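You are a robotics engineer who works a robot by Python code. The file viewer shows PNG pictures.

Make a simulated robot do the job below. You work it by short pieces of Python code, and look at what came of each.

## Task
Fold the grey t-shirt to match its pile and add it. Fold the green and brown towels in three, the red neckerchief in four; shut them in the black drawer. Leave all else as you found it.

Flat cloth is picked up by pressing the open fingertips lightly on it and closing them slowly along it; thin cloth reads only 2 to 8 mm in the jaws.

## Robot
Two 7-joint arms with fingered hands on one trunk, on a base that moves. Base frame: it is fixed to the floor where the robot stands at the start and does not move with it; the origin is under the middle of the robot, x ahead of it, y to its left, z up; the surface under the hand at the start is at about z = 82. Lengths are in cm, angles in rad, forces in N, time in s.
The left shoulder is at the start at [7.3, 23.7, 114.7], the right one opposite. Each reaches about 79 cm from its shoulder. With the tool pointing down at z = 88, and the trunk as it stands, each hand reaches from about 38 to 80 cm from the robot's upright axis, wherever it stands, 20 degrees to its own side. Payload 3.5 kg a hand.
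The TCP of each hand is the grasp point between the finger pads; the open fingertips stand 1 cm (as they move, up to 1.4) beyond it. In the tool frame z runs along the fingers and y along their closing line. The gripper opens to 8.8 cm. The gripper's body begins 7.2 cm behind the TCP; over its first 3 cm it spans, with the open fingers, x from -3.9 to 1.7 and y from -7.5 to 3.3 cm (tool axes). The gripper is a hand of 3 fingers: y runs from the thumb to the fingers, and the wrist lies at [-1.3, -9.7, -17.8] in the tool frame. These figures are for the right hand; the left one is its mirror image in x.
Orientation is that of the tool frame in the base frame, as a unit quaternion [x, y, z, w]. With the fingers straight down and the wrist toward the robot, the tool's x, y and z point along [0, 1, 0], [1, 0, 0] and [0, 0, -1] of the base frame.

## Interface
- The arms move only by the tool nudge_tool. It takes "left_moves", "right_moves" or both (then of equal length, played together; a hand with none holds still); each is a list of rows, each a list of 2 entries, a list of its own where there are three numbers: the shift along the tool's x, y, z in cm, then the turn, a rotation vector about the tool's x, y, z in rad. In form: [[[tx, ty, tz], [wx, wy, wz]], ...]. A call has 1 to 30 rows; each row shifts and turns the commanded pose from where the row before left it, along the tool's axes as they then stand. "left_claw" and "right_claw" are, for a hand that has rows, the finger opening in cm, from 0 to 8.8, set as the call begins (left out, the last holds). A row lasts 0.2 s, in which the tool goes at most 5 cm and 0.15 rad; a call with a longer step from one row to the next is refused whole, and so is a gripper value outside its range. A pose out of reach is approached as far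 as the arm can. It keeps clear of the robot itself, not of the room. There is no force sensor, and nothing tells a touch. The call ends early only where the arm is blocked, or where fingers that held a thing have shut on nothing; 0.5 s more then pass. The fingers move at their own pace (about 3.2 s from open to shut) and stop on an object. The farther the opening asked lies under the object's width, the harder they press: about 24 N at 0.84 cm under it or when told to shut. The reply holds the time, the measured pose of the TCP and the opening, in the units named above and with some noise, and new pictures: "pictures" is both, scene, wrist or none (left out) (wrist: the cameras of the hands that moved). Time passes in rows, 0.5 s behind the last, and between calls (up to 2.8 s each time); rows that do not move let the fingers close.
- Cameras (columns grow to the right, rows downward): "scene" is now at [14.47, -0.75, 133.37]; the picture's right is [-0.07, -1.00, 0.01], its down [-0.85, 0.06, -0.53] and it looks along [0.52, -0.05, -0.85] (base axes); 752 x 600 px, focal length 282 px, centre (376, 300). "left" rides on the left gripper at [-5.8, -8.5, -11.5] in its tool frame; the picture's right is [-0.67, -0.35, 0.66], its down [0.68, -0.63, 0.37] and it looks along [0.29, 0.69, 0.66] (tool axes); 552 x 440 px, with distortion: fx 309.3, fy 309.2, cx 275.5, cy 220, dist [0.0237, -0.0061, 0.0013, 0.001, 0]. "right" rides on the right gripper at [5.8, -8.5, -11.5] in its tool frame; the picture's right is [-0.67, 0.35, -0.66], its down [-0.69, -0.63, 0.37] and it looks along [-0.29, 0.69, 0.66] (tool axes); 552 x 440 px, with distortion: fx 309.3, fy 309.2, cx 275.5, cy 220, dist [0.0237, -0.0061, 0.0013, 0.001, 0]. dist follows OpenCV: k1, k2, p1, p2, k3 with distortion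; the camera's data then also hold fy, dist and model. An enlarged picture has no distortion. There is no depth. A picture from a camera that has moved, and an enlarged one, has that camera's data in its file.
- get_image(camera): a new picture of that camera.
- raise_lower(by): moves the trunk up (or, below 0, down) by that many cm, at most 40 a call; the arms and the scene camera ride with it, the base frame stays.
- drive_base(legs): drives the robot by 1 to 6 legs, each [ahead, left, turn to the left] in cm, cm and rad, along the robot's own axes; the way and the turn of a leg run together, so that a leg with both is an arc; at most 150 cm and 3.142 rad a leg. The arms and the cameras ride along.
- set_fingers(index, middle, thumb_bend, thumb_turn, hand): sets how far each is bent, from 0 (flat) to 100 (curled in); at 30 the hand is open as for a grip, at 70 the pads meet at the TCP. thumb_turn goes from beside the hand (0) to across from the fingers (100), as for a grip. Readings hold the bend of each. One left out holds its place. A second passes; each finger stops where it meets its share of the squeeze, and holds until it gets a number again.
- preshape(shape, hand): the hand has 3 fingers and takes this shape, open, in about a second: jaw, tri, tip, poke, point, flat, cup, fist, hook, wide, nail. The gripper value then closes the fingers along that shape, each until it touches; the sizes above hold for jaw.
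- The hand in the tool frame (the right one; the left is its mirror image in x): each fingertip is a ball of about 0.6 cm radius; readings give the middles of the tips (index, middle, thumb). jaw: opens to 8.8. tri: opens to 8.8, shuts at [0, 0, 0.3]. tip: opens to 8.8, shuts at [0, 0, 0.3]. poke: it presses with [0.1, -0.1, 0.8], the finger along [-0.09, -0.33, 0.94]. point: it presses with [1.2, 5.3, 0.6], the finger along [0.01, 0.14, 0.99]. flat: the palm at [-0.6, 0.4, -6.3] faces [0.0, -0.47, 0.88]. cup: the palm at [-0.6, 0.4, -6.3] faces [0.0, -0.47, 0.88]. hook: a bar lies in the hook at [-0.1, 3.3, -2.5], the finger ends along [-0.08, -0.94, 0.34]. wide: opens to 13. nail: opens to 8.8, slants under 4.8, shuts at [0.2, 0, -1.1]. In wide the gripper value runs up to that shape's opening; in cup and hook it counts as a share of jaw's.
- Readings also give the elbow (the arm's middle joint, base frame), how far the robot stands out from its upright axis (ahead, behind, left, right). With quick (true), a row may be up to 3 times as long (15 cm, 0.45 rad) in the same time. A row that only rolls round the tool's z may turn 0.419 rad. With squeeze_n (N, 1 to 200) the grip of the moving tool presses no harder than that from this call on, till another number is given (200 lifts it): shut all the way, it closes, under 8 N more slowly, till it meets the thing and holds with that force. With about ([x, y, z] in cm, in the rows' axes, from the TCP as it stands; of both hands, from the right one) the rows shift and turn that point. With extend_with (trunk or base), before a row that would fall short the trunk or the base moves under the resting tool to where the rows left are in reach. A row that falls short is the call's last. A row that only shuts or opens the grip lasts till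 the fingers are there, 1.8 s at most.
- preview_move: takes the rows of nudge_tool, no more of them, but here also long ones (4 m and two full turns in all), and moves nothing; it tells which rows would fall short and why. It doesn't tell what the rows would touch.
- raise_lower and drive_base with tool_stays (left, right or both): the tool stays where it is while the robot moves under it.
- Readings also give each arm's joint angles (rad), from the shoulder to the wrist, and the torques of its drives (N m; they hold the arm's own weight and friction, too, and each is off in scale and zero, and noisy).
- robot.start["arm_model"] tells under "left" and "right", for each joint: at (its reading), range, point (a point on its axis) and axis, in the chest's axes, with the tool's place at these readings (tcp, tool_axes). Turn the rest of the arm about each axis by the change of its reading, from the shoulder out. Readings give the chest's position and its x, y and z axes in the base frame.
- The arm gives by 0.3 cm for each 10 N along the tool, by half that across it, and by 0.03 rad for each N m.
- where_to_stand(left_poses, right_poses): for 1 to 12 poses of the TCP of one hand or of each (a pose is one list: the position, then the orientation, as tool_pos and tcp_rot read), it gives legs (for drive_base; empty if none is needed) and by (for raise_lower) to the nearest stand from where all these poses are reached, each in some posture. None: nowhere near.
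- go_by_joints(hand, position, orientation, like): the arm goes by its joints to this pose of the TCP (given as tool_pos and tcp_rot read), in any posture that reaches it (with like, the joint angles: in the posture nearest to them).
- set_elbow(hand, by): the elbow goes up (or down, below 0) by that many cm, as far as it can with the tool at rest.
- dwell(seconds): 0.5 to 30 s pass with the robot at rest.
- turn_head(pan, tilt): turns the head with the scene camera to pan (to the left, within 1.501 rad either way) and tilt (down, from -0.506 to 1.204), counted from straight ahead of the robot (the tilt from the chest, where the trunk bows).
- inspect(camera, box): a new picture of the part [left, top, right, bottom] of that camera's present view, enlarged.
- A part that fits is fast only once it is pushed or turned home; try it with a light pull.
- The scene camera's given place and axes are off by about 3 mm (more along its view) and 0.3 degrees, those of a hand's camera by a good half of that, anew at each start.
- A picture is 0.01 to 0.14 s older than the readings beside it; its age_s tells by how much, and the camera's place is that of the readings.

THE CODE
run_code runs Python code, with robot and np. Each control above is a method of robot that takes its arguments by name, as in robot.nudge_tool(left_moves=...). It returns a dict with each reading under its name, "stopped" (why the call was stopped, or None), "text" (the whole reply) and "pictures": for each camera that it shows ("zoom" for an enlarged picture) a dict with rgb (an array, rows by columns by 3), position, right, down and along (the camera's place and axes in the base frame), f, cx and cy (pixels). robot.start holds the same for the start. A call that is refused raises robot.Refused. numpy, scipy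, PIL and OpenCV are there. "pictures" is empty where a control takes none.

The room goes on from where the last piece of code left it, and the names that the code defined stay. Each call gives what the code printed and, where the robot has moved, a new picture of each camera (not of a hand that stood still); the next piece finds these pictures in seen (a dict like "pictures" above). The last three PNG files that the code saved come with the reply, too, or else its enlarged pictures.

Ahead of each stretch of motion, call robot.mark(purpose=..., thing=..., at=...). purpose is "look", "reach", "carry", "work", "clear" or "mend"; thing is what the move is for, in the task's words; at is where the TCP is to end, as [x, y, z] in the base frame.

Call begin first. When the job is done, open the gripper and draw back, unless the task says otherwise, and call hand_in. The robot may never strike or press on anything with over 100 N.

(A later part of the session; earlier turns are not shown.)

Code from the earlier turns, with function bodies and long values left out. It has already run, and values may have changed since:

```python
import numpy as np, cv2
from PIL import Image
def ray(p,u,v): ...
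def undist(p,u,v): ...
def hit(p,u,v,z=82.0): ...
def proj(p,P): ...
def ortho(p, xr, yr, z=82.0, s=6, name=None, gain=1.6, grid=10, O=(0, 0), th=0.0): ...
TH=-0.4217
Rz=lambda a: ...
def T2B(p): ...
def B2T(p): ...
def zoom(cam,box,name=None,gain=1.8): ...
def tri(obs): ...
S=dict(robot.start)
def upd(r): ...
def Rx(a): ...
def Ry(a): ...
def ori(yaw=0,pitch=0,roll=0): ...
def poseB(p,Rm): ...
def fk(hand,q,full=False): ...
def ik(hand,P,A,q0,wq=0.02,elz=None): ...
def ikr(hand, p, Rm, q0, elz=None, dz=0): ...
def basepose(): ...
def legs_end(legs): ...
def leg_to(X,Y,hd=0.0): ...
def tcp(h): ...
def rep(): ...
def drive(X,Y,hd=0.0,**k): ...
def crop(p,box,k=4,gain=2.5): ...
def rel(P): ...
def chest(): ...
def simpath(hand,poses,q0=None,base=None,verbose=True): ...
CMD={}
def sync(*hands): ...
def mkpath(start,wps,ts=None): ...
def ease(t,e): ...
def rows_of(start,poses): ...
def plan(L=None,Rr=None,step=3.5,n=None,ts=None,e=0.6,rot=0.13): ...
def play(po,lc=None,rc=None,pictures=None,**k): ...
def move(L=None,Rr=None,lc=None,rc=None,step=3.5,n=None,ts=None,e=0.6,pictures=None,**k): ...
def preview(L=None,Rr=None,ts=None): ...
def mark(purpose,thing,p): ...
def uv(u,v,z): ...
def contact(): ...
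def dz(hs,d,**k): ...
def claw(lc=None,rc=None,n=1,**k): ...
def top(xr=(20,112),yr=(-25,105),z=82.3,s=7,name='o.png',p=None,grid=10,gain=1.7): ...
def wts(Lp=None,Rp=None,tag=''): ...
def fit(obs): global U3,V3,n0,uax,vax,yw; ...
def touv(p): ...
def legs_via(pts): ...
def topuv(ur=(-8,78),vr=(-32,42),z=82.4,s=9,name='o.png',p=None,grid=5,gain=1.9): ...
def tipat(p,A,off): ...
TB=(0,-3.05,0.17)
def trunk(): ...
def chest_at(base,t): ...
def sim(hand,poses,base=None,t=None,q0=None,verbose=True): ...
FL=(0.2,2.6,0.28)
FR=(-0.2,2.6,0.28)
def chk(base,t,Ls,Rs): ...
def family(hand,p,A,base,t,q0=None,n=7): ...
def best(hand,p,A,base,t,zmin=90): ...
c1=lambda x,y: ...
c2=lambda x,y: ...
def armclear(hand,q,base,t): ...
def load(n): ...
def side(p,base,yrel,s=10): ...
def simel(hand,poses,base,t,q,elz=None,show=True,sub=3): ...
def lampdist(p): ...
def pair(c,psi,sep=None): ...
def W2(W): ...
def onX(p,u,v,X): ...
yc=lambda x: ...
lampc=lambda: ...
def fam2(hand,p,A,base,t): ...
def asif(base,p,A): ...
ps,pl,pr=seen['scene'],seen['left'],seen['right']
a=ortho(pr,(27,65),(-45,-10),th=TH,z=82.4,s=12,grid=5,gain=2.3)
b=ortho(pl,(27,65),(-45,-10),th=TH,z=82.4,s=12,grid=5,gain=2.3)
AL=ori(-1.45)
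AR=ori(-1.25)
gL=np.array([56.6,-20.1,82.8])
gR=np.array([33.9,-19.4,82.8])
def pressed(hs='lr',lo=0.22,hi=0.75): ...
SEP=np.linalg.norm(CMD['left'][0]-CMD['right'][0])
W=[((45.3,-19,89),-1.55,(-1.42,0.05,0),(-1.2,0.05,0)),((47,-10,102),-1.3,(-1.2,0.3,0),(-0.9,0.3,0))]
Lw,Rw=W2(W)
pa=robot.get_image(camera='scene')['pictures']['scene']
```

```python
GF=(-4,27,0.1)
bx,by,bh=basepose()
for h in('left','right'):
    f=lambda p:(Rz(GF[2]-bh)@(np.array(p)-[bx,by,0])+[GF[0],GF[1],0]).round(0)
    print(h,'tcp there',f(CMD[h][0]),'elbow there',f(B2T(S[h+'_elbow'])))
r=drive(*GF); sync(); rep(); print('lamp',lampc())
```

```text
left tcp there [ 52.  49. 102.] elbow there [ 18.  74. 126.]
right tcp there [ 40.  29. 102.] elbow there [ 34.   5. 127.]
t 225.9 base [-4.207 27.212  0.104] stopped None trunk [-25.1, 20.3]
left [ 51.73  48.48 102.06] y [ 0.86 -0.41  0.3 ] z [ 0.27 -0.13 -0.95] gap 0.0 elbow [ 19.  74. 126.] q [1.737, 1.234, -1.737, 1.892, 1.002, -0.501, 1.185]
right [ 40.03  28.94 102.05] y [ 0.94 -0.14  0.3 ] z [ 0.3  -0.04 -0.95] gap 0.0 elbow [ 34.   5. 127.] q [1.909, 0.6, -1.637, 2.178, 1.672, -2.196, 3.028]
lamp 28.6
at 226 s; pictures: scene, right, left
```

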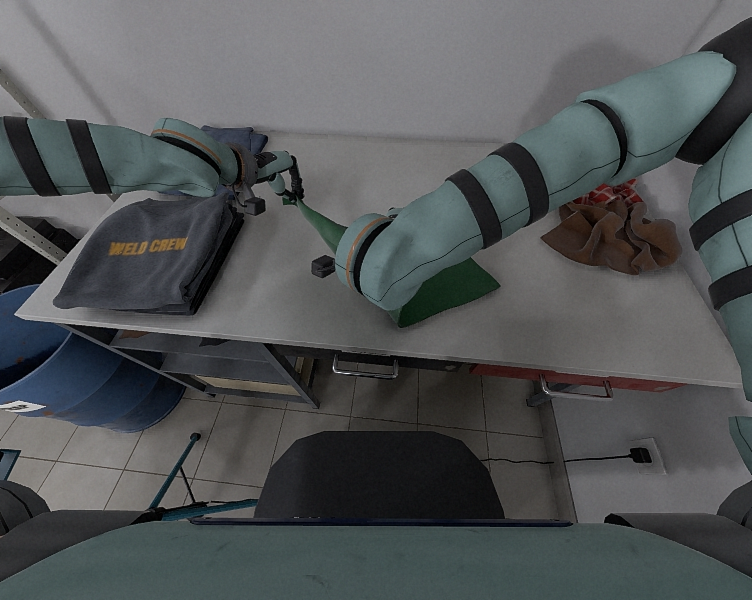

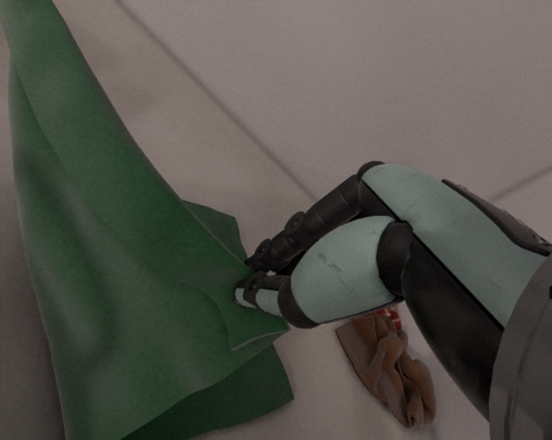

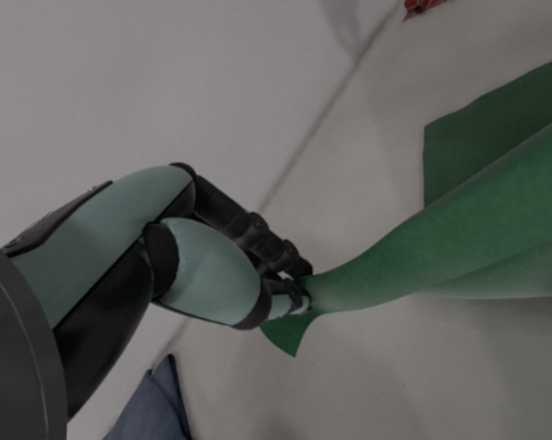

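```python
ps,pl,pr=seen['scene'],seen['left'],seen['right']
cF=B2T(hit(pl,424,126,82.4)); cF2=B2T(hit(pr,236,219,82.4)); cN=B2T(hit(pr,294,400,82.4)); cN2=B2T(hit(ps,501,286,82.4)); bend=B2T(hit(ps,399,326,83))
print(cF.round(1),cF2.round(1),cN.round(1),cN2.round(1),'bend',bend.round(1),'width',np.linalg.norm(cF2-cN))
print('near side length',np.linalg.norm(cN2-bend)+np.linalg.norm(bend-CMD['right'][0])+5.5)
W=[((52,41,118),-0.55,(-0.3,0.55,0),(0.0,0.55,0)),((62,44.5,133),-0.1,(0.0,0.9,0),(0.25,0.9,0))]
Lw,Rw=W2(W); preview(L=Lw,Rr=Rw)
```

```text
[73.5 19.7 82.4] [73.7 19.1 82.4] [49.   3.8 82.4] [48.9  3.3 82.4] bend [35.7 26.4 83. ] width 29.083195407660025
near side length 51.90585417436574
every row is in reach
left fingertips at the last pose, as now bent (base frame): [[80.5, 24.1, 133.0], [81.3, 25.7, 133.0], [80.2, 25.3, 132.2]]
right fingertips at the last pose, as now bent (base frame): [[69.7, 5.8, 133.0], [69.2, 4.2, 132.9], [68.8, 5.6, 132.0]]
at 226 s; pictures: scene
```

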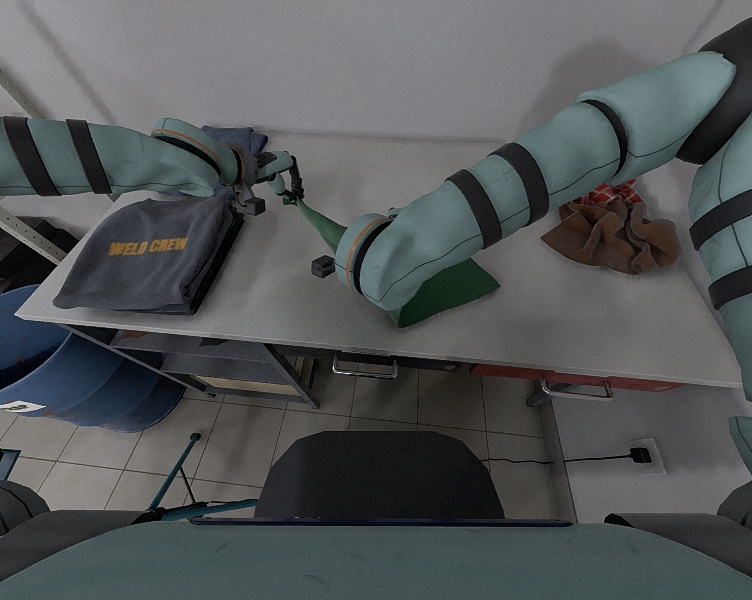

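```python
W=[((52,41,118),-0.55,(-0.3,0.55,0),(0.0,0.55,0)),((62,44.5,132),-0.1,(0.0,0.9,0),(0.25,0.9,0)),((66,45,132),0.0,(0.05,0.95,0),(0.3,0.95,0))]
Lw,Rw=W2(W); move(L=Lw,Rr=Rw,step=3,e=0.8); rep()
ps=robot.get_image(camera='scene')['pictures']['scene']; zz=zoom('scene',[200,0,460,260],'a.png',2.2)
```

```text
t 231.7 base [-4.203 27.203  0.104] stopped None trunk [-25.1, 20.3]
left [ 66.03  56.11 132.01] y [0.58 0.03 0.81] z [ 0.81  0.04 -0.58] gap 0.0 elbow [ 21.  70. 130.] q [1.901, 1.127, -1.445, 1.428, 0.661, -0.77, 1.607]
right [ 66.09  33.52 131.97] y [0.56 0.17 0.81] z [ 0.78  0.24 -0.58] gap 0.0 elbow [ 33.   1. 129.] q [1.901, 0.709, -1.262, 1.34, 0.661, -1.026, 1.642]
at 232 s; pictures: scene, right, left, a.png
```

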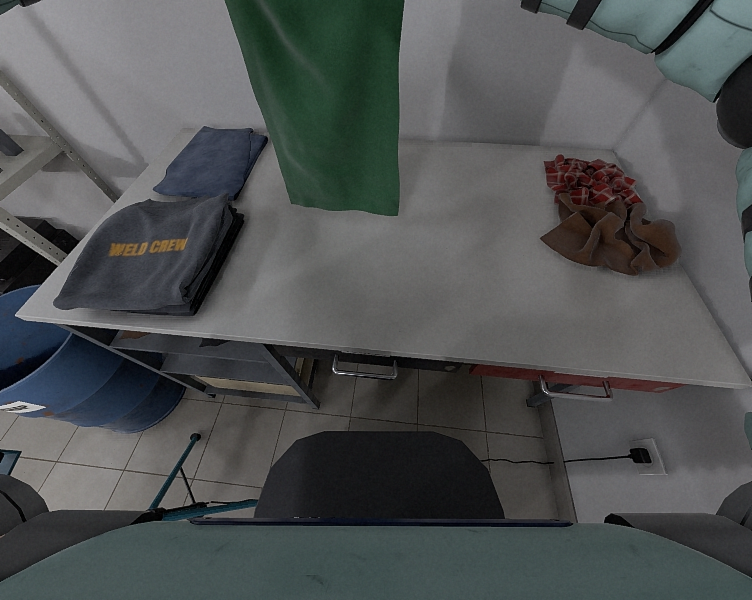

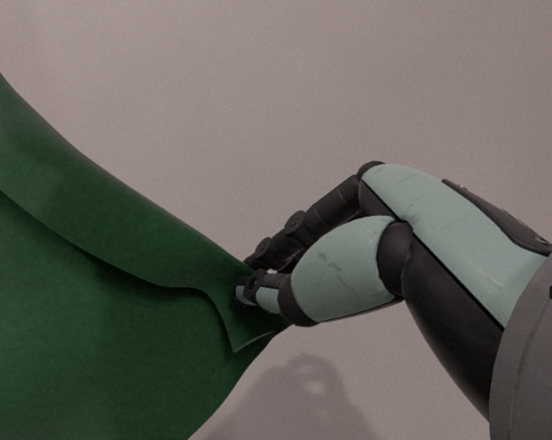

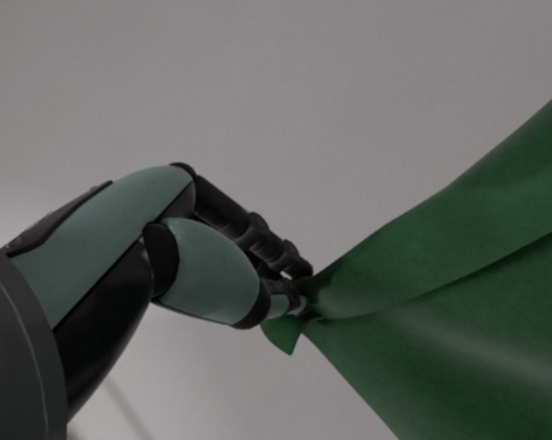

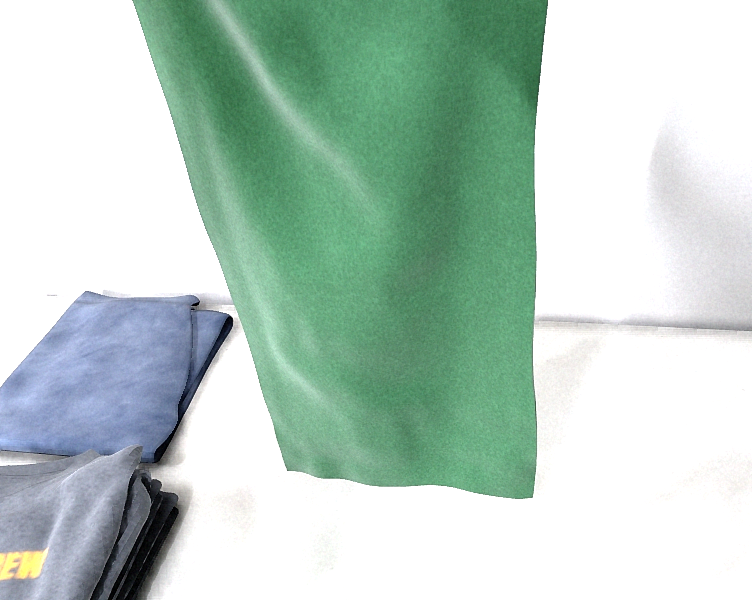

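```python
for X in (65.5,66.5,67.5): print(X,onX(zz,287,471,X).round(1),onX(zz,534,498,X).round(1))
zB=zoom('scene',[520,140,700,290],'a.png',2.2)
```

```text
65.5 [65.5 56.4 88. ] [65.5 28.6 86.7]
66.5 [66.5 56.9 87.2] [66.5 28.6 85.8]
67.5 [67.5 57.4 86.3] [67.5 28.6 85. ]
at 234 s; pictures: a.png
```

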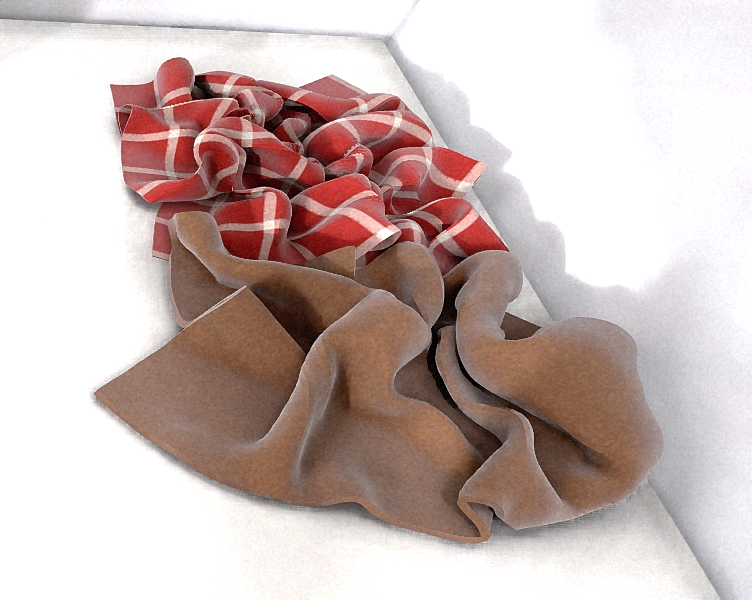

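```python
def lay(xs,yc,dL=0,yawL=0.0,yawR=0.25,sep=None):
    Lw=[];Rw=[]
    for x,z,pit,k in xs:   # k: how the left/right length difference shows (z when hanging, -x when lying)
        l,r_=pair((x,yc,z),0,sep)
        Lw.append((l+np.array(k)*dL/2,ori(yawL,pit))); Rw.append((r_-np.array(k)*dL/2,ori(yawR,pit)))
    return Lw,Rw
hang=(0,0,-1); fwd=(-1,0,0)
X1=[(66.5,129.3,0.95,hang),(63.3,125.5,0.9,hang),(52,114.5,0.6,hang),(40,102,0.25,hang),(32,93.8,0.0,hang)]
X2=[(36,93.5,-0.2,hang),(41,90,-0.45,(-0.6,0,-0.6)),(44.3,84.9,-0.7,fwd)]
Lw,Rw=lay(X1+X2,45,1.0,yawL=-0.05,yawR=0.28); preview(L=Lw,Rr=Rw)
simel('left',[CMD['left']]+Lw,basepose(),trunk(),S['left_joint angles']); simel('right',[CMD['right']]+Rw,basepose(),trunk(),S['right_joint angles'])
```

```text
every row is in reach
left fingertips at the last pose, as now bent (base frame): [[62.7, 32.9, 84.6], [63.4, 34.3, 84.3], [62.5, 34.1, 85.2]]
right fingertips at the last pose, as now bent (base frame): [[54.7, 12.9, 84.3], [54.4, 11.4, 84.6], [53.8, 12.7, 85.3]]
l [ 66.  56. 132.] q [ 1.89  1.1  -1.45  1.39  0.65 -0.74  1.6 ] err 0.0 0.0 marg 1.08 elbow [ 21.  70. 130.] lamp 33
l [ 66.  56. 129.] q [ 1.8   1.12 -1.43  1.39  0.52 -0.58  1.61] err 0.0 0.0 marg 1.13 elbow [ 21.  71. 128.] lamp 32
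l [ 63.  56. 125.] q [ 1.74  1.21 -1.41  1.59  0.51 -0.68  1.69] err 0.0 0.0 marg 0.93 elbow [ 19.  73. 127.] lamp 30
l [ 52.  56. 114.] q [ 1.71  1.45 -1.52  2.05  0.75 -0.89  1.71] err 0.0 0.0 marg 0.46 elbow [ 13.  77. 127.] lamp 24
l [ 40.  56. 102.] q [ 1.61  1.58 -1.66  2.36  0.88 -1.01  1.74] err 0.0 0.0 marg 0.15 elbow [  9.  79. 126.] lamp 21
l [32. 56. 93.] q [ 1.49  1.57 -1.77  2.47  0.9  -1.06  1.76] err 0.0 0.0 marg 0.05 elbow [  9.  80. 124.] lamp 19
l [36. 56. 93.] q [ 1.62  1.42 -1.79  2.2   1.35 -1.04  1.46] err 0.0 0.0 marg 0.32 elbow [ 13.  78. 125.] lamp 23
l [41. 56. 90.] q [ 1.6   1.16 -1.78  1.77  1.8  -1.11  1.12] err 0.0 0.0 marg 0.74 elbow [ 20.  74. 123.] lamp 27
l [44. 56. 85.] q [ 1.5   0.88 -1.75  1.27  2.16 -1.33  0.86] err 0.0 0.0 marg 0.71 elbow [ 25.  68. 118.] lamp 30
r [ 66.  34. 132.] q [ 1.89  0.7  -1.27  1.31  0.65 -1.    1.64] err 0.0 0.0 marg 1.08 elbow [ 33.   2. 129.] lamp 
r [ 66.  34. 130.] q [ 1.85  0.68 -1.27  1.32  0.6  -1.02  1.69] err 0.0 0.0 marg 1.08 elbow [ 33.   2. 128.] lamp 
r [ 63.  34. 126.] q [ 1.8   0.73 -1.27  1.51  0.63 -1.18  1.78] err 0.0 0.0 marg 1.01 elbow [ 34.   0. 126.] lamp 
r [ 52.  34. 115.] q [ 1.73  0.77 -1.3   1.93  0.98 -1.6   2.01] err 0.0 0.0 marg 0.59 elbow [ 34.  -1. 125.] lamp 
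r [ 40.  34. 102.] q [ 1.67  0.66 -1.42  2.16  1.28 -1.86  2.34] err 0.0 0.0 marg 0.36 elbow [ 34.   1. 122.] lamp 
r [32. 34. 94.] q [ 1.6   0.53 -1.51  2.2   1.4  -1.89  2.5 ] err 0.0 0.0 marg 0.32 elbow [ 35.   4. 118.] lamp 
r [36. 34. 94.] q [ 1.55  0.57 -1.41  1.97  1.55 -1.73  2.12] err 0.0 0.0 marg 0.55 elbow [ 35.   3. 117.] lamp 
r [41. 34. 90.] q [ 1.46  0.48 -1.34  1.54  1.74 -1.66  1.69] err 0.0 0.0 marg 0.88 elbow [ 34.   4. 114.] lamp 
r [45. 34. 85.] q [ 1.4   0.25 -1.29  0.94  1.92 -1.72  1.3 ] err 0.0 0.0 marg 0.65 elbow [ 33.  10. 110.] lamp
at 234 s; pictures: scene
```

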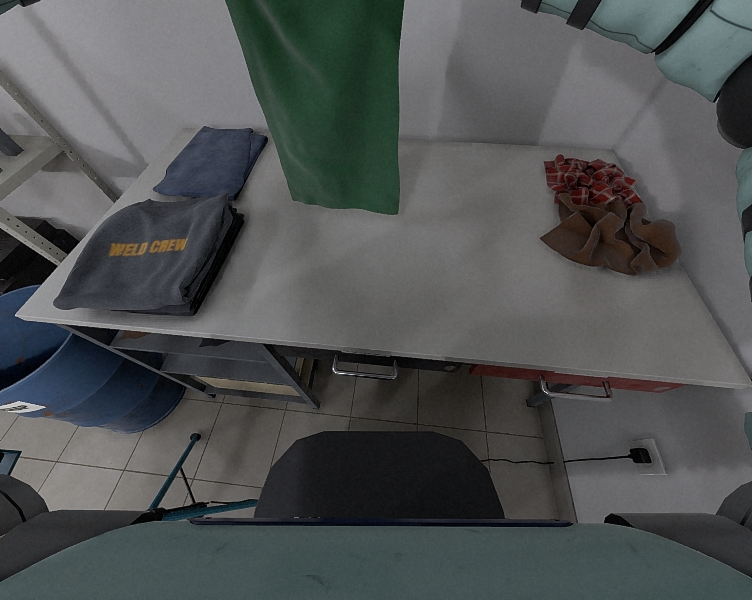

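```python
mark('work','green towel',[44.3,33.6,84.9])
Lw,Rw=lay(X1[:3],45,1.0,yawL=-0.02,yawR=0.28); move(L=Lw,Rr=Rw,step=2.6,e=0.4); print('lamp',lampc(),B2T(S['left_elbow']).round(0))
Lw,Rw=lay(X1[3:],45,1.0,yawL=-0.05,yawR=0.28); move(L=Lw,Rr=Rw,step=2.8,e=0.5); rep(); print('lamp',lampc())
pt=top(xr=(25,75),yr=(22,68),s=12,grid=5,z=82.4)
```

```text
lamp 24.3 [ 13.  77. 128.]
t 240.5 base [-4.203 27.203  0.104] stopped None trunk [-25.1, 20.3]
left [31.94 56.28 93.41] y [ 1.   -0.05 -0.  ] z [-0. -0. -1.] gap 0.0 elbow [  9.  80. 124.] q [1.489, 1.6, -1.745, 2.494, 0.913, -1.079, 1.768]
right [31.97 33.54 94.35] y [ 0.96  0.28 -0.  ] z [-0.  0. -1.] gap 0.0 elbow [ 35.   4. 118.] q [1.593, 0.529, -1.491, 2.215, 1.419, -1.936, 2.519]
lamp 18.7
at 241 s; pictures: scene, right, left, o.png
```

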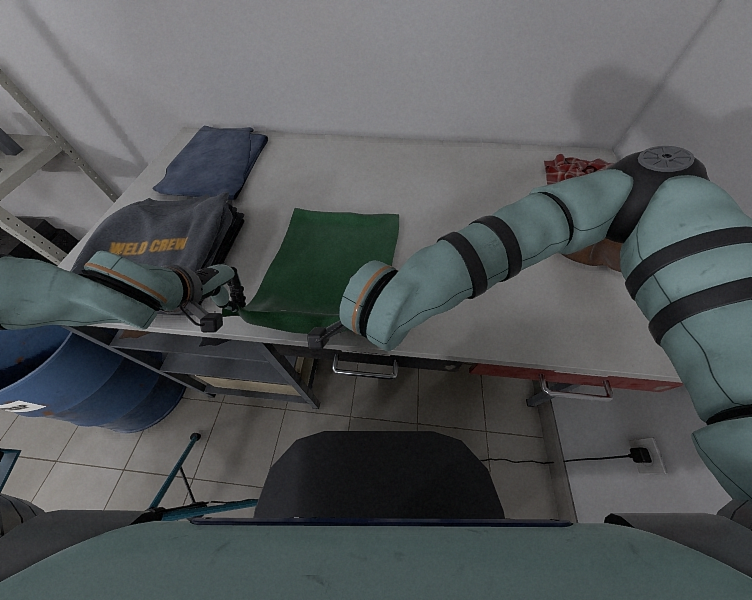

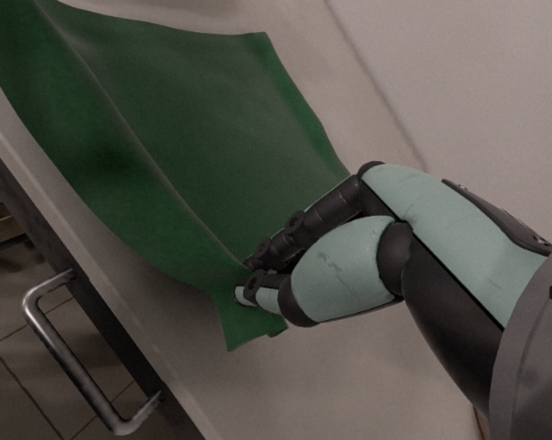

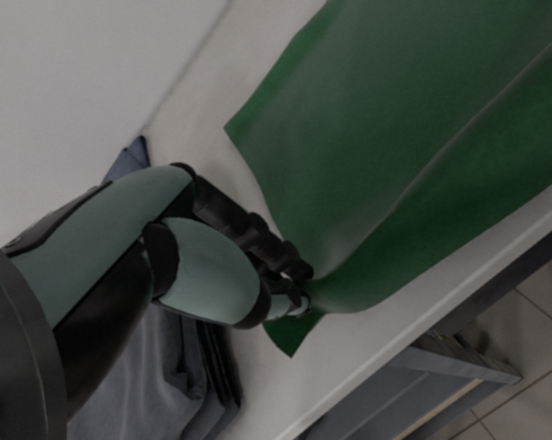

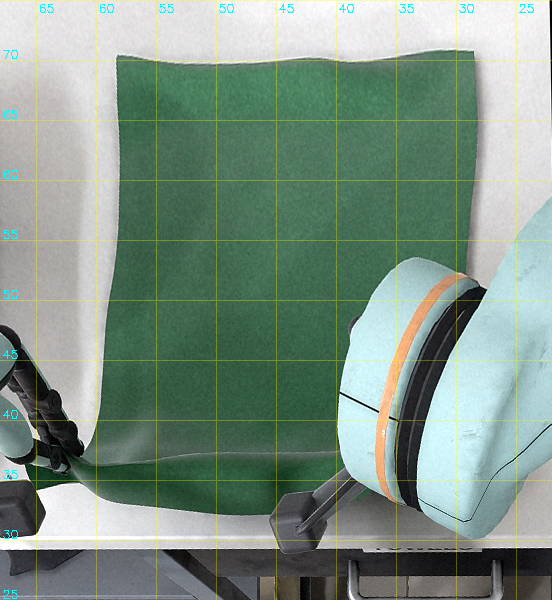

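```python
ps,pl,pr=seen['scene'],seen['left'],seen['right']
print(B2T(tri([(ps,295,208.5),(pl,224,127),(pr,266,32)])).round(1),B2T(tri([(pl,224,127),(pr,266,32)])).round(1))
zoom('right',[200,10,380,190],'a.png',2.6); zoom('left',[190,0,370,190],'b.png',2.6); zoom('scene',[275,190,415,290],'c.png',2.6)
```

```text
[68.7 57.8 83.8] [69.  58.1 83.8]
at 241 s; pictures: a.png, b.png, c.png
```

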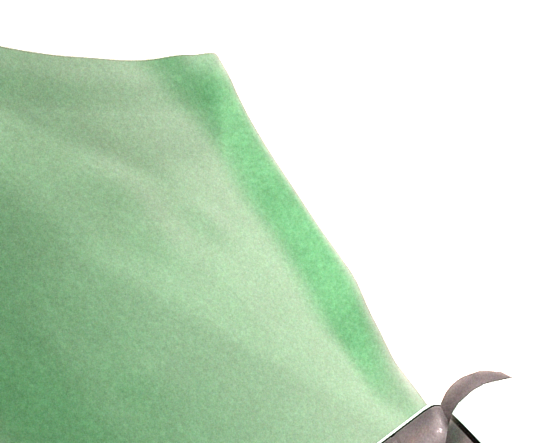

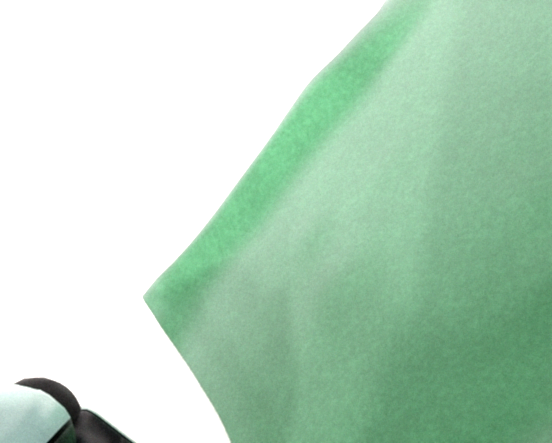

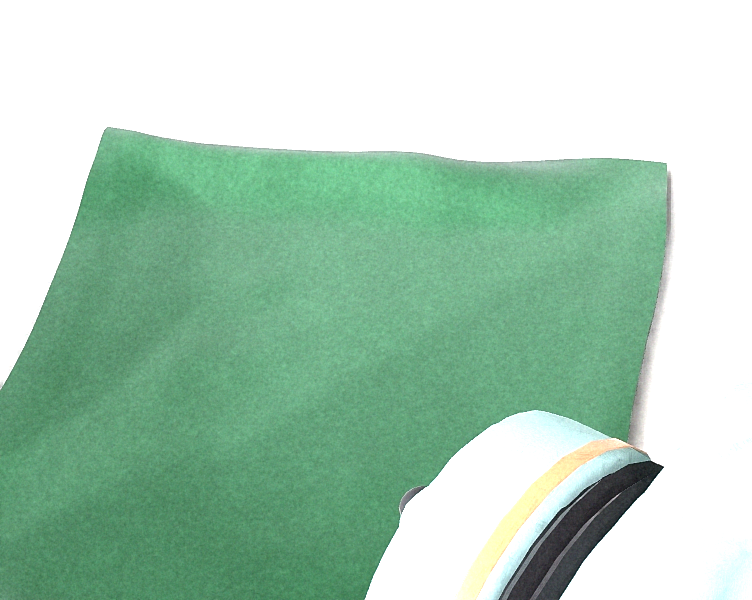

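```python
X2=[(36.5,93.3,-0.2,hang),(42,90,-0.45,(-0.6,0,-0.6)),(45.8,84.9,-0.7,(-0.5,0,0))]
Lw,Rw=lay(X2,44.6,1.0,yawL=-0.05,yawR=0.15); move(L=Lw,Rr=Rw,step=2.5,e=0.6); rep()
pt=top(xr=(25,75),yr=(22,68),s=12,grid=5,z=82.8)
```

```text
t 243.3 base [-4.203 27.203  0.104] stopped None trunk [-25.1, 20.3]
left [45.48 55.85 84.98] y [ 0.76 -0.04 -0.65] z [-0.64  0.03 -0.76] gap 0.0 elbow [ 26.  67. 118.] q [1.536, 0.857, -1.775, 1.234, 2.199, -1.326, 0.836]
right [46.08 33.2  84.9 ] y [ 0.76  0.11 -0.64] z [-0.64 -0.1  -0.77] gap 0.0 elbow [ 34.   9. 110.] q [1.415, 0.283, -1.286, 0.967, 1.929, -1.724, 1.429]
at 243 s; pictures: scene, right, left, o.png
```

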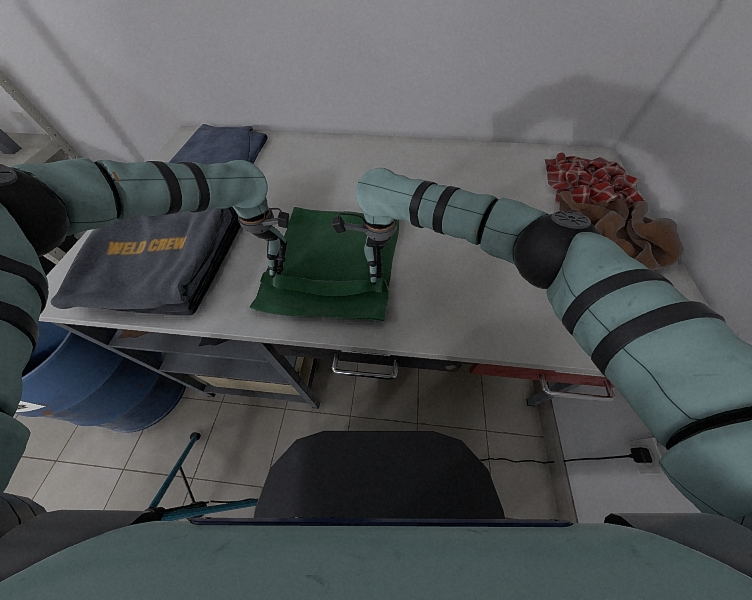

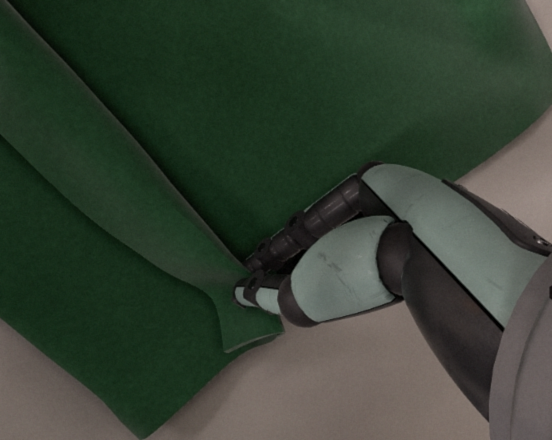

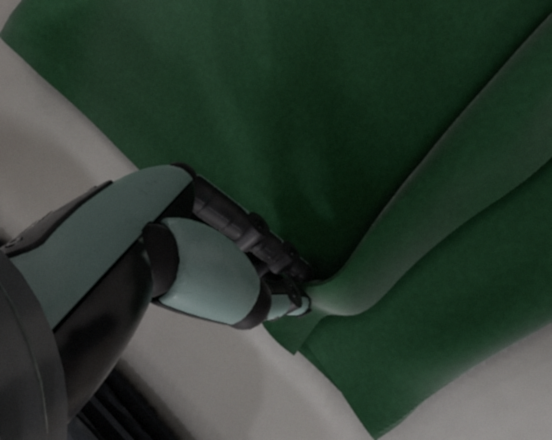

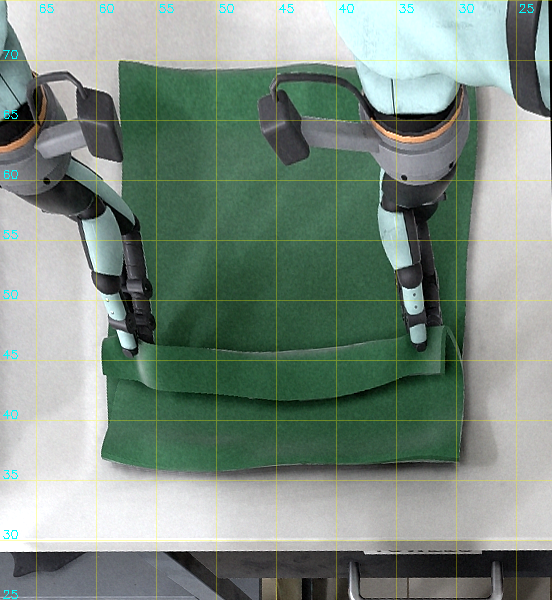

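```python
l0=CMD['left'][0]; r0=CMD['right'][0]
move(L=[(l0+[0.2,0,0.1],),(l0+[2.2,0,0.3],)],Rr=[(r0+[0.2,0,0.1],),(r0+[2.2,0,0.3],)],lc=2.6,rc=2.6,n=6,ts=[0,0.55,1],e=0)
pt=top(xr=(25,75),yr=(22,68),s=12,grid=5,z=82.8)
```

```text
at 246 s; pictures: scene, right, left, o.png
```

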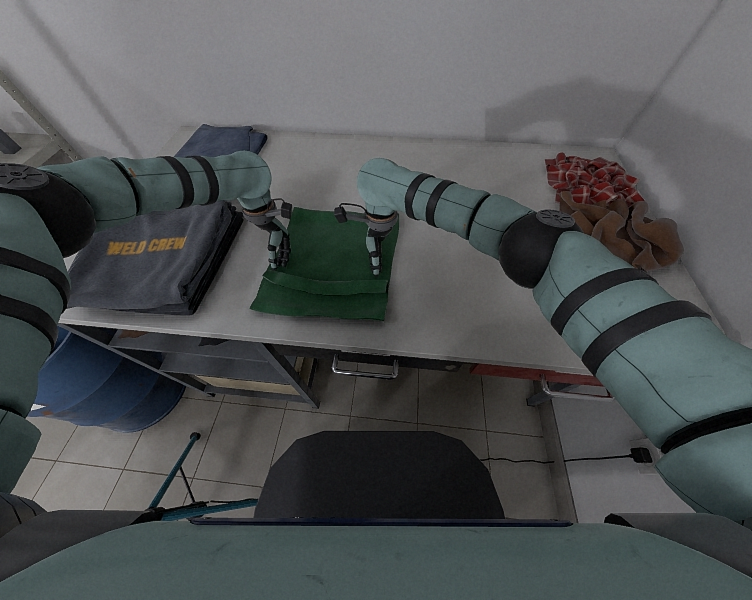

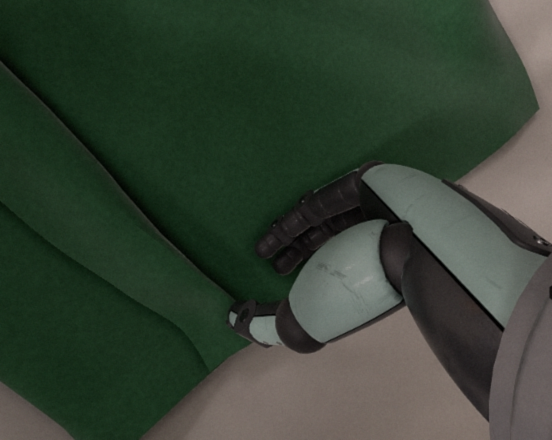

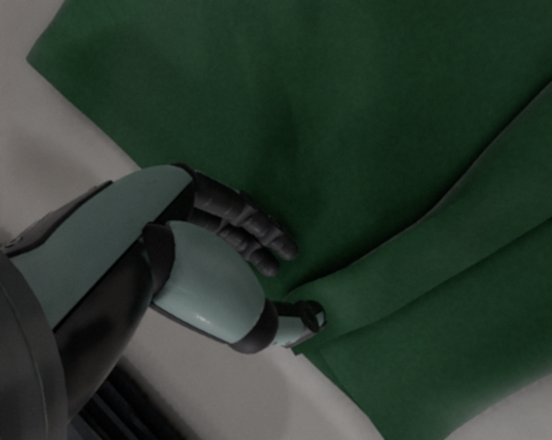

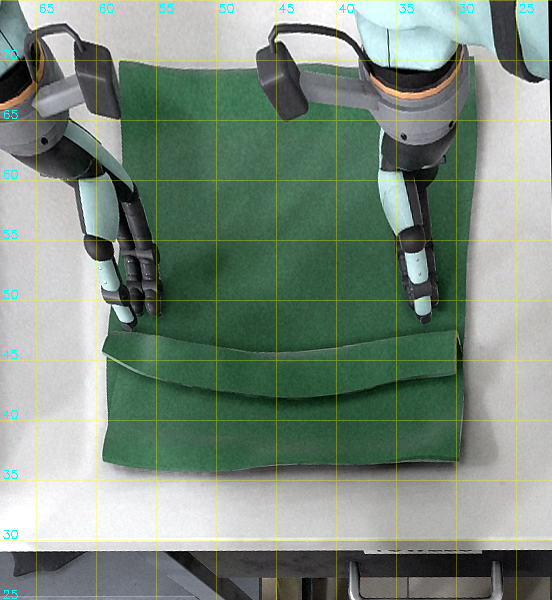

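```python
import inspect as _i
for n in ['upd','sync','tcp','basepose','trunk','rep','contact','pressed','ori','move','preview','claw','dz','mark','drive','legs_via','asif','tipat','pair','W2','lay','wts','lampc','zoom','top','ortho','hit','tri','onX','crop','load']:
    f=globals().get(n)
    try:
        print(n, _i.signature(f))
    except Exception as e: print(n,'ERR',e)
print(TB,FL,FR,SEP)
rep()
top((25,110),(-45,75),83,7,True)
```

```text
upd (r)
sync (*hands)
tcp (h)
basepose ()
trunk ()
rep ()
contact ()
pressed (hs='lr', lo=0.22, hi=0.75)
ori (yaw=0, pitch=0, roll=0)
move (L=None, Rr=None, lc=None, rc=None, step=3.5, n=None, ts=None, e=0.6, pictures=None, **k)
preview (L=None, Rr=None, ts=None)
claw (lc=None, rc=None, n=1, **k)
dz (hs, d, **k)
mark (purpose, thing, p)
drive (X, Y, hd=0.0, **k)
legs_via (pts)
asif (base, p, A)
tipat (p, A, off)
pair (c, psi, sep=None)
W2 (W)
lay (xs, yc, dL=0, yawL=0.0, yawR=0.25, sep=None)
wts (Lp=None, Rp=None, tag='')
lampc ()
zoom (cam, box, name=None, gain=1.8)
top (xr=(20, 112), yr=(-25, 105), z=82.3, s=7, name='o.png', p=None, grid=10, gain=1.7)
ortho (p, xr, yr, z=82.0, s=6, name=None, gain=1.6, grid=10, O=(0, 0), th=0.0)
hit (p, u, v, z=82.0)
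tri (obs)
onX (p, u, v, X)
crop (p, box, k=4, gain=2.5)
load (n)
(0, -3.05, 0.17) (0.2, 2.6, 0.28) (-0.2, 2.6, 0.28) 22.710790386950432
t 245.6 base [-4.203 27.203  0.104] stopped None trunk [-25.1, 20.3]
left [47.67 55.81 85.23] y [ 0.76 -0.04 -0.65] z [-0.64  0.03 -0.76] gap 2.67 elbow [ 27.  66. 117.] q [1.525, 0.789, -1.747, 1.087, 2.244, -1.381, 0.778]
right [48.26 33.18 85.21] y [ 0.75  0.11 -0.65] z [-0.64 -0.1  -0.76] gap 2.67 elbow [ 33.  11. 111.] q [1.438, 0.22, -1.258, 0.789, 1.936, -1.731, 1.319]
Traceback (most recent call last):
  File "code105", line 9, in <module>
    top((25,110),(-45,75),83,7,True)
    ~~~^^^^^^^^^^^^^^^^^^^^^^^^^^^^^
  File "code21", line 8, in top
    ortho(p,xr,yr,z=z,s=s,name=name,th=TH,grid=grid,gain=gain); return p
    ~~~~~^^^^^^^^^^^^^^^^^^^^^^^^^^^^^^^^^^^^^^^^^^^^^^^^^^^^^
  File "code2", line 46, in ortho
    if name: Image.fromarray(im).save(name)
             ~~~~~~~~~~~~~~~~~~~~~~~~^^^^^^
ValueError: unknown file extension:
at 246 s; pictures: 371_zoom.png
```

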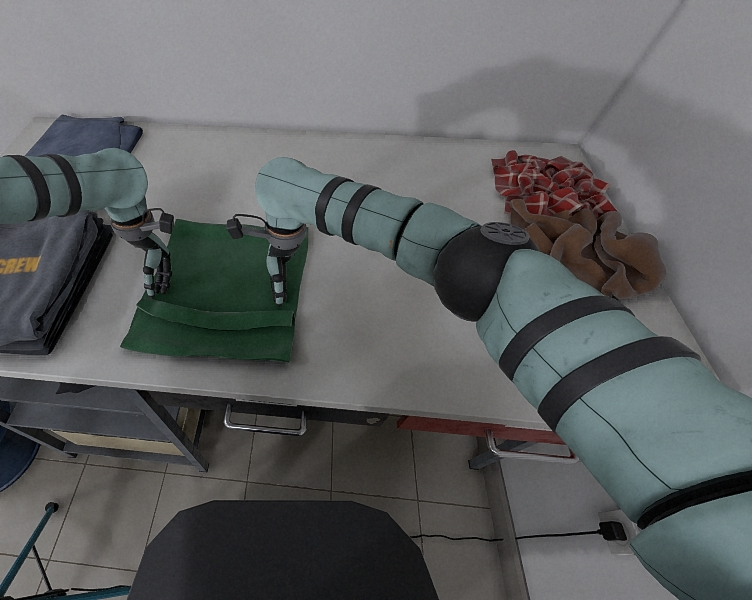

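```python
p=top((25,80),(15,75),83.5,14,'o.png',None,5)
pl=robot.get_image(camera='left')['pictures']['left']; pr=robot.get_image(camera='right')['pictures']['right']
from PIL import Image
def g(im,gain=1.8): return np.clip(im.astype(float)*gain,0,255).astype(np.uint8)
Image.fromarray(np.hstack([g(pl['rgb']),g(pr['rgb'])])).save('w.png')
z=zoom('scene',[100,200,330,380],'z.png')
```

```text
at 246 s; pictures: o.png, w.png, z.png
```

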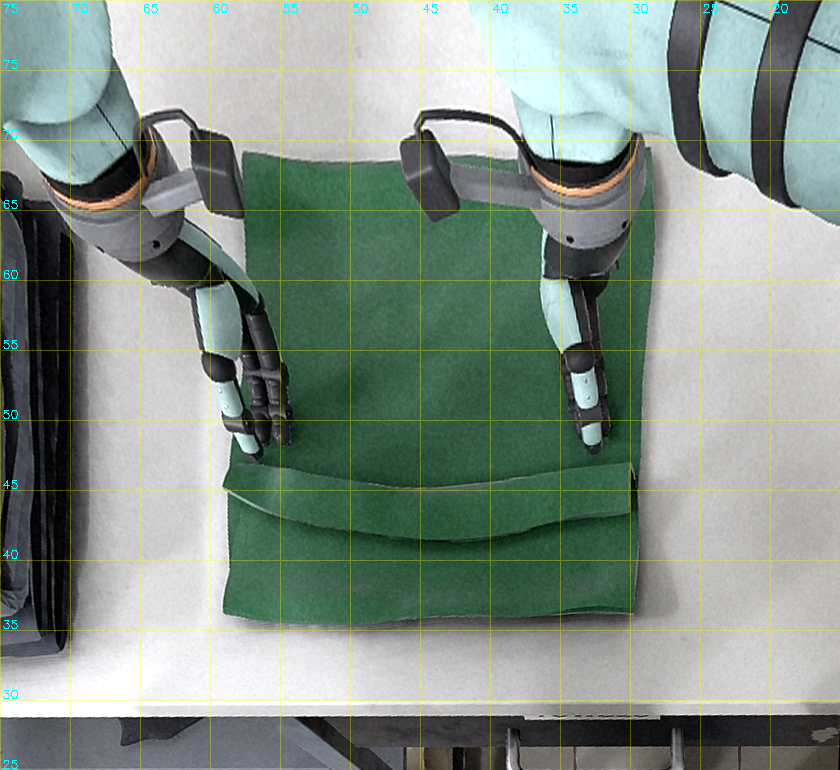

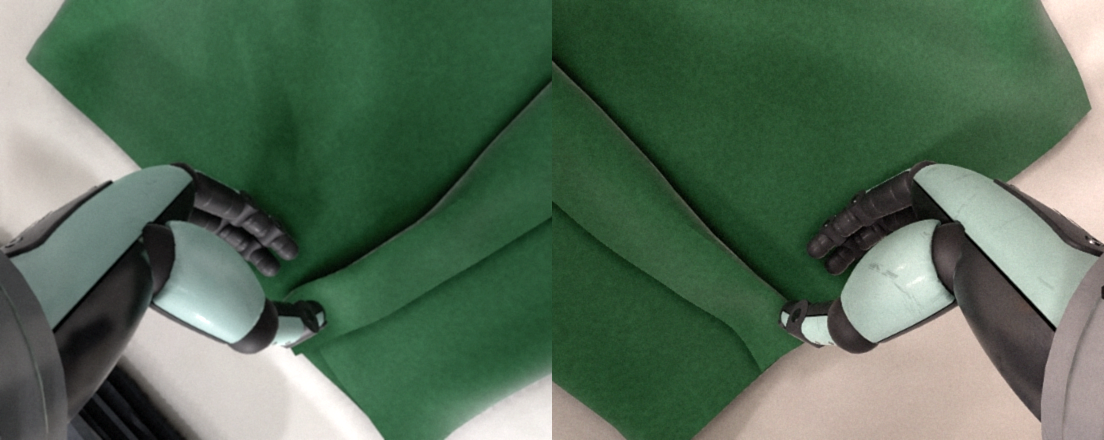

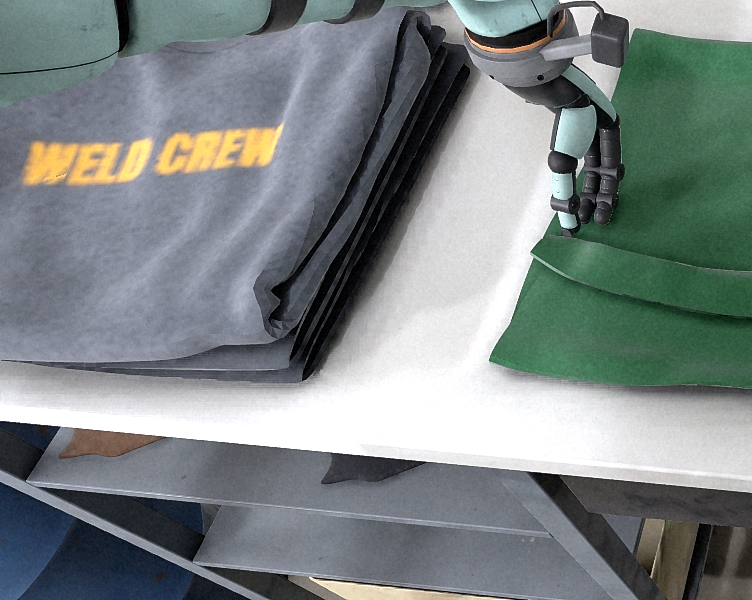

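```python
print('scene cam',B2T(p['position']).round(1),'left cam',B2T(pl['position']).round(1),'right cam',B2T(pr['position']).round(1))
c=B2T(p['position'])
def rez(P,z,c=c):
    P=np.array(P,float); return c+(P-c)*(z-c[2])/(P[2]-c[2])
for z in [83,83.5,84,84.5,85]:
    print(z,'scene edge',[rez([x,y,83.5],z)[:2].round(1).tolist() for x,y in [(43.1,55),(41.9,50),(41.4,45),(41.7,40),(42.7,35),(43.5,30.2)]])
    print('   L',[B2T(hit(pl,u,v,z))[:2].round(1).tolist() for u,v in [(360,320),(430,275),(500,236),(548,208)]],' R',[B2T(hit(pr,u,v,z))[:2].round(1).tolist() for u,v in [(3,208),(70,255),(130,295),(185,325)]])
    print('   roll scene',[rez([x,y,83.5],z)[:2].round(1).tolist() for x,y in [(46.7,55),(45.6,50),(45.2,45),(45.6,40),(46.4,35)]],' L',[B2T(hit(pl,u,v,z))[:2].round(1).tolist() for u,v in [(360,258),(440,200),(500,130)]])
```

```text
scene cam [  8.7  28.6 136.6] left cam [48.3 50.  99.5] right cam [48.4 39.1 99.6]
83 scene edge [[43.4, 55.2], [42.2, 50.2], [41.7, 45.2], [42.0, 40.1], [43.0, 35.1], [43.8, 30.2]]
   L [[43.3, 55.6], [42.7, 51.4], [42.0, 47.9], [41.6, 45.8]]  R [[41.3, 42.6], [41.9, 39.3], [42.6, 36.1], [43.6, 32.9]]
   roll scene [[47.1, 55.2], [45.9, 50.2], [45.5, 45.2], [45.9, 40.1], [46.8, 35.1]]  L [[45.6, 53.1], [45.0, 48.4], [45.4, 44.6]]
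83.5 scene edge [[43.1, 55.0], [41.9, 50.0], [41.4, 45.0], [41.7, 40.0], [42.7, 35.0], [43.5, 30.2]]
   L [[43.4, 55.5], [42.9, 51.3], [42.2, 48.0], [41.8, 46.0]]  R [[41.5, 42.5], [42.1, 39.3], [42.8, 36.1], [43.7, 33.1]]
   roll scene [[46.7, 55.0], [45.6, 50.0], [45.2, 45.0], [45.6, 40.0], [46.4, 35.0]]  L [[45.7, 53.0], [45.1, 48.5], [45.5, 44.8]]
84 scene edge [[42.8, 54.8], [41.6, 49.8], [41.1, 44.8], [41.4, 39.9], [42.4, 34.9], [43.2, 30.2]]
   L [[43.6, 55.3], [43.0, 51.3], [42.4, 48.1], [42.0, 46.1]]  R [[41.7, 42.4], [42.3, 39.3], [43.0, 36.2], [43.9, 33.3]]
   roll scene [[46.3, 54.8], [45.3, 49.8], [44.9, 44.8], [45.3, 39.9], [46.0, 34.9]]  L [[45.8, 52.9], [45.2, 48.5], [45.6, 45.0]]
84.5 scene edge [[42.5, 54.5], [41.3, 49.6], [40.8, 44.7], [41.1, 39.8], [42.1, 34.9], [42.8, 30.2]]
   L [[43.7, 55.1], [43.2, 51.3], [42.6, 48.1], [42.2, 46.2]]  R [[42.0, 42.3], [42.5, 39.3], [43.1, 36.3], [44.0, 33.5]]
   roll scene [[46.0, 54.5], [44.9, 49.6], [44.5, 44.7], [44.9, 39.8], [45.7, 34.9]]  L [[45.9, 52.9], [45.3, 48.6], [45.7, 45.1]]
85 scene edge [[42.1, 54.3], [41.0, 49.4], [40.5, 44.5], [40.8, 39.7], [41.7, 34.8], [42.5, 30.2]]
   L [[43.9, 54.9], [43.4, 51.2], [42.8, 48.2], [42.4, 46.3]]  R [[42.2, 42.2], [42.7, 39.3], [43.3, 36.4], [44.2, 33.7]]
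   roll scene [[45.6, 54.3], [44.6, 49.4], [44.2, 44.5], [44.6, 39.7], [45.3, 34.8]]  L [[45.9, 52.8], [45.4, 48.6], [45.8, 45.3]]
at 246 s; pictures: none, as the robot has not moved
```

```python
print([k for k in S.keys()])
AL=ori(-0.05,0.4); AR=ori(0.1,0.4)
def sw(x,z): return (tipat([x,54.3,z],AL,TB),AL),(tipat([x,34.2,z],AR,TB),AR)
a=sw(41.2,86.3); b=sw(41.2,83.5); c_=sw(53.5,83.45)
print(a[0][0],a[1][0])
print(preview([a[0],b[0],c_[0]],[a[1],b[1],c_[1]]))
# B corners
zB1=zoom('scene',[230,200,400,300],'z.png')
print('L far corner',[B2T(hit(pl,27,60,z)).round(1).tolist() for z in (82.2,83,84)],'scene',[rez([69.2,57.7,83.5],z).round(1).tolist() for z in (82.2,83,84)])
print('R far corner',[B2T(hit(pr,538,108,z)).round(1).tolist() for z in (82.2,83,84)],'scene',[rez([69.4,28.6,83.5],z).round(1).tolist() for z in (82.2,83,84)])
```

```text
['stopped', 'text', 't', 'left_tool_pos', 'left_tcp_rot', 'left_finger_gap', 'left_shape', 'left_bend', 'left_fingertips', 'left_joint angles', 'left_joint torques', 'left_elbow', 'right_tool_pos', 'right_tcp_rot', 'right_finger_gap', 'right_shape', 'right_bend', 'right_fingertips', 'right_joint angles', 'right_joint torques', 'right_elbow', 'trunk travel left (down, up)', 'robot x, y, heading', 'stands out', 'chest position', 'chest axes', 'head pan, tilt', 'pictures', 'arm_model', "left joints allow a turn about the tool's z of", "right joints allow a turn about the tool's z of", 'stopped in leg 1', 'cut short', 'right hand out of reach, approached as far as the arm can']
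[43.93960683 54.16290539 87.64430631] [43.92933116 34.47384655 87.64430631]
every row is in reach
left fingertips at the last pose, as now bent (base frame): [[74.9, 25.1, 85.3], [75.5, 26.3, 85.3], [71.9, 27.1, 83.9]]
right fingertips at the last pose, as now bent (base frame): [[67.3, 8.2, 85.2], [66.9, 6.9, 85.3], [63.7, 8.9, 83.9]]
None
L far corner [[70.7, 58.9, 82.2], [69.7, 58.5, 83.0], [68.4, 58.0, 84.0]] scene [[70.7, 58.4, 82.2], [69.8, 58.0, 83.0], [68.6, 57.4, 84.0]]
R far corner [[71.4, 28.9, 82.2], [70.3, 29.4, 83.0], [69.0, 30.0, 84.0]] scene [[70.9, 28.6, 82.2], [70.0, 28.6, 83.0], [68.8, 28.6, 84.0]]
at 246 s; pictures: scene, z.png
```

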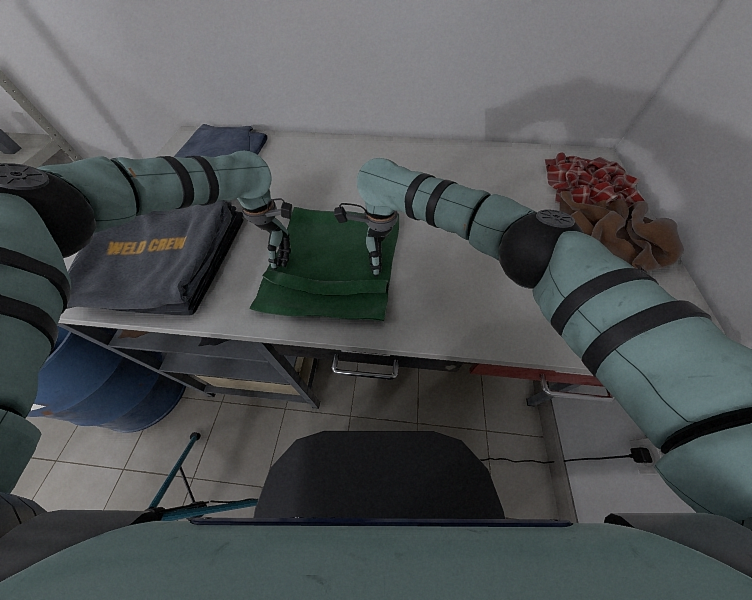

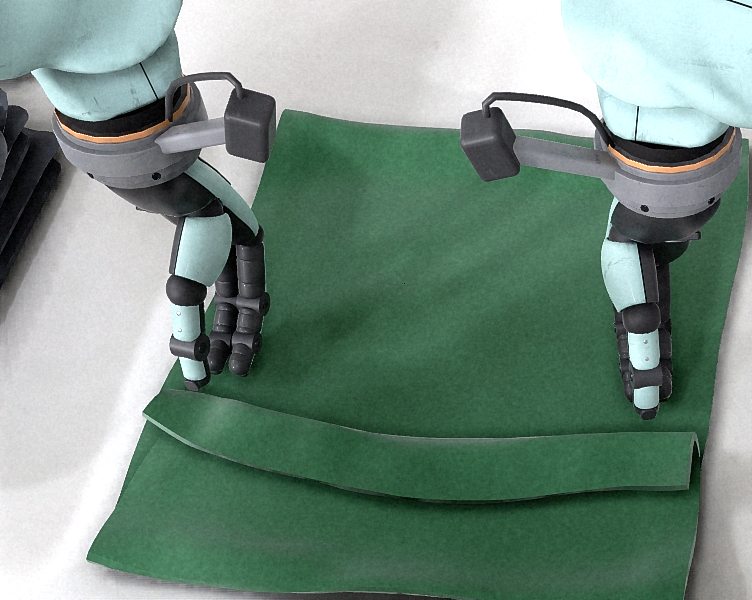

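```python
mark('work','green towel',b[0][0])
pL,_=tcp('left') if False else (CMD['left'][0] if 'left' in CMD else CMD['l'][0],None)
pR=CMD['right'][0] if 'right' in CMD else CMD['r'][0]
mL=(np.array([46.8,55.2,88.3]),ori(-0.05,-0.3)); mR=(np.array([47.2,33.7,88.3]),ori(0.1,-0.3))
a=sw(41.0,85.8); b=sw(41.0,83.5)
move([mL,a[0],b[0]],[mR,a[1],b[1]],lc=4.6,rc=4.6,step=2.5)
rep(); print(S['left_fingertips'],S['right_fingertips'])
zB1=zoom('scene',[230,200,400,330],'z.png')
```

```text
t 249.2 base [-4.203 27.203  0.104] stopped None trunk [-25.1, 20.3]
left [43.76 54.11 84.95] y [ 0.92 -0.04  0.39] z [ 0.39 -0.02 -0.92] gap 4.5 elbow [ 16.  77. 114.] q [1.112, 1.204, -1.623, 2.075, 0.12, -1.093, 2.176]
right [43.7  34.42 84.89] y [0.92 0.09 0.39] z [ 0.39  0.05 -0.92] gap 4.56 elbow [ 33.   5. 108.] q [1.33, 0.393, -1.66, 1.796, 0.745, -1.908, 2.571]
[[-0.49, 2.95, 0.27], [0.94, 2.93, 0.25], [0.0, -2.9, 0.17]] [[0.56, 2.87, 0.38], [-0.94, 2.95, 0.34], [-0.05, -2.98, 0.26]]
at 249 s; pictures: scene, right, left, z.png
```

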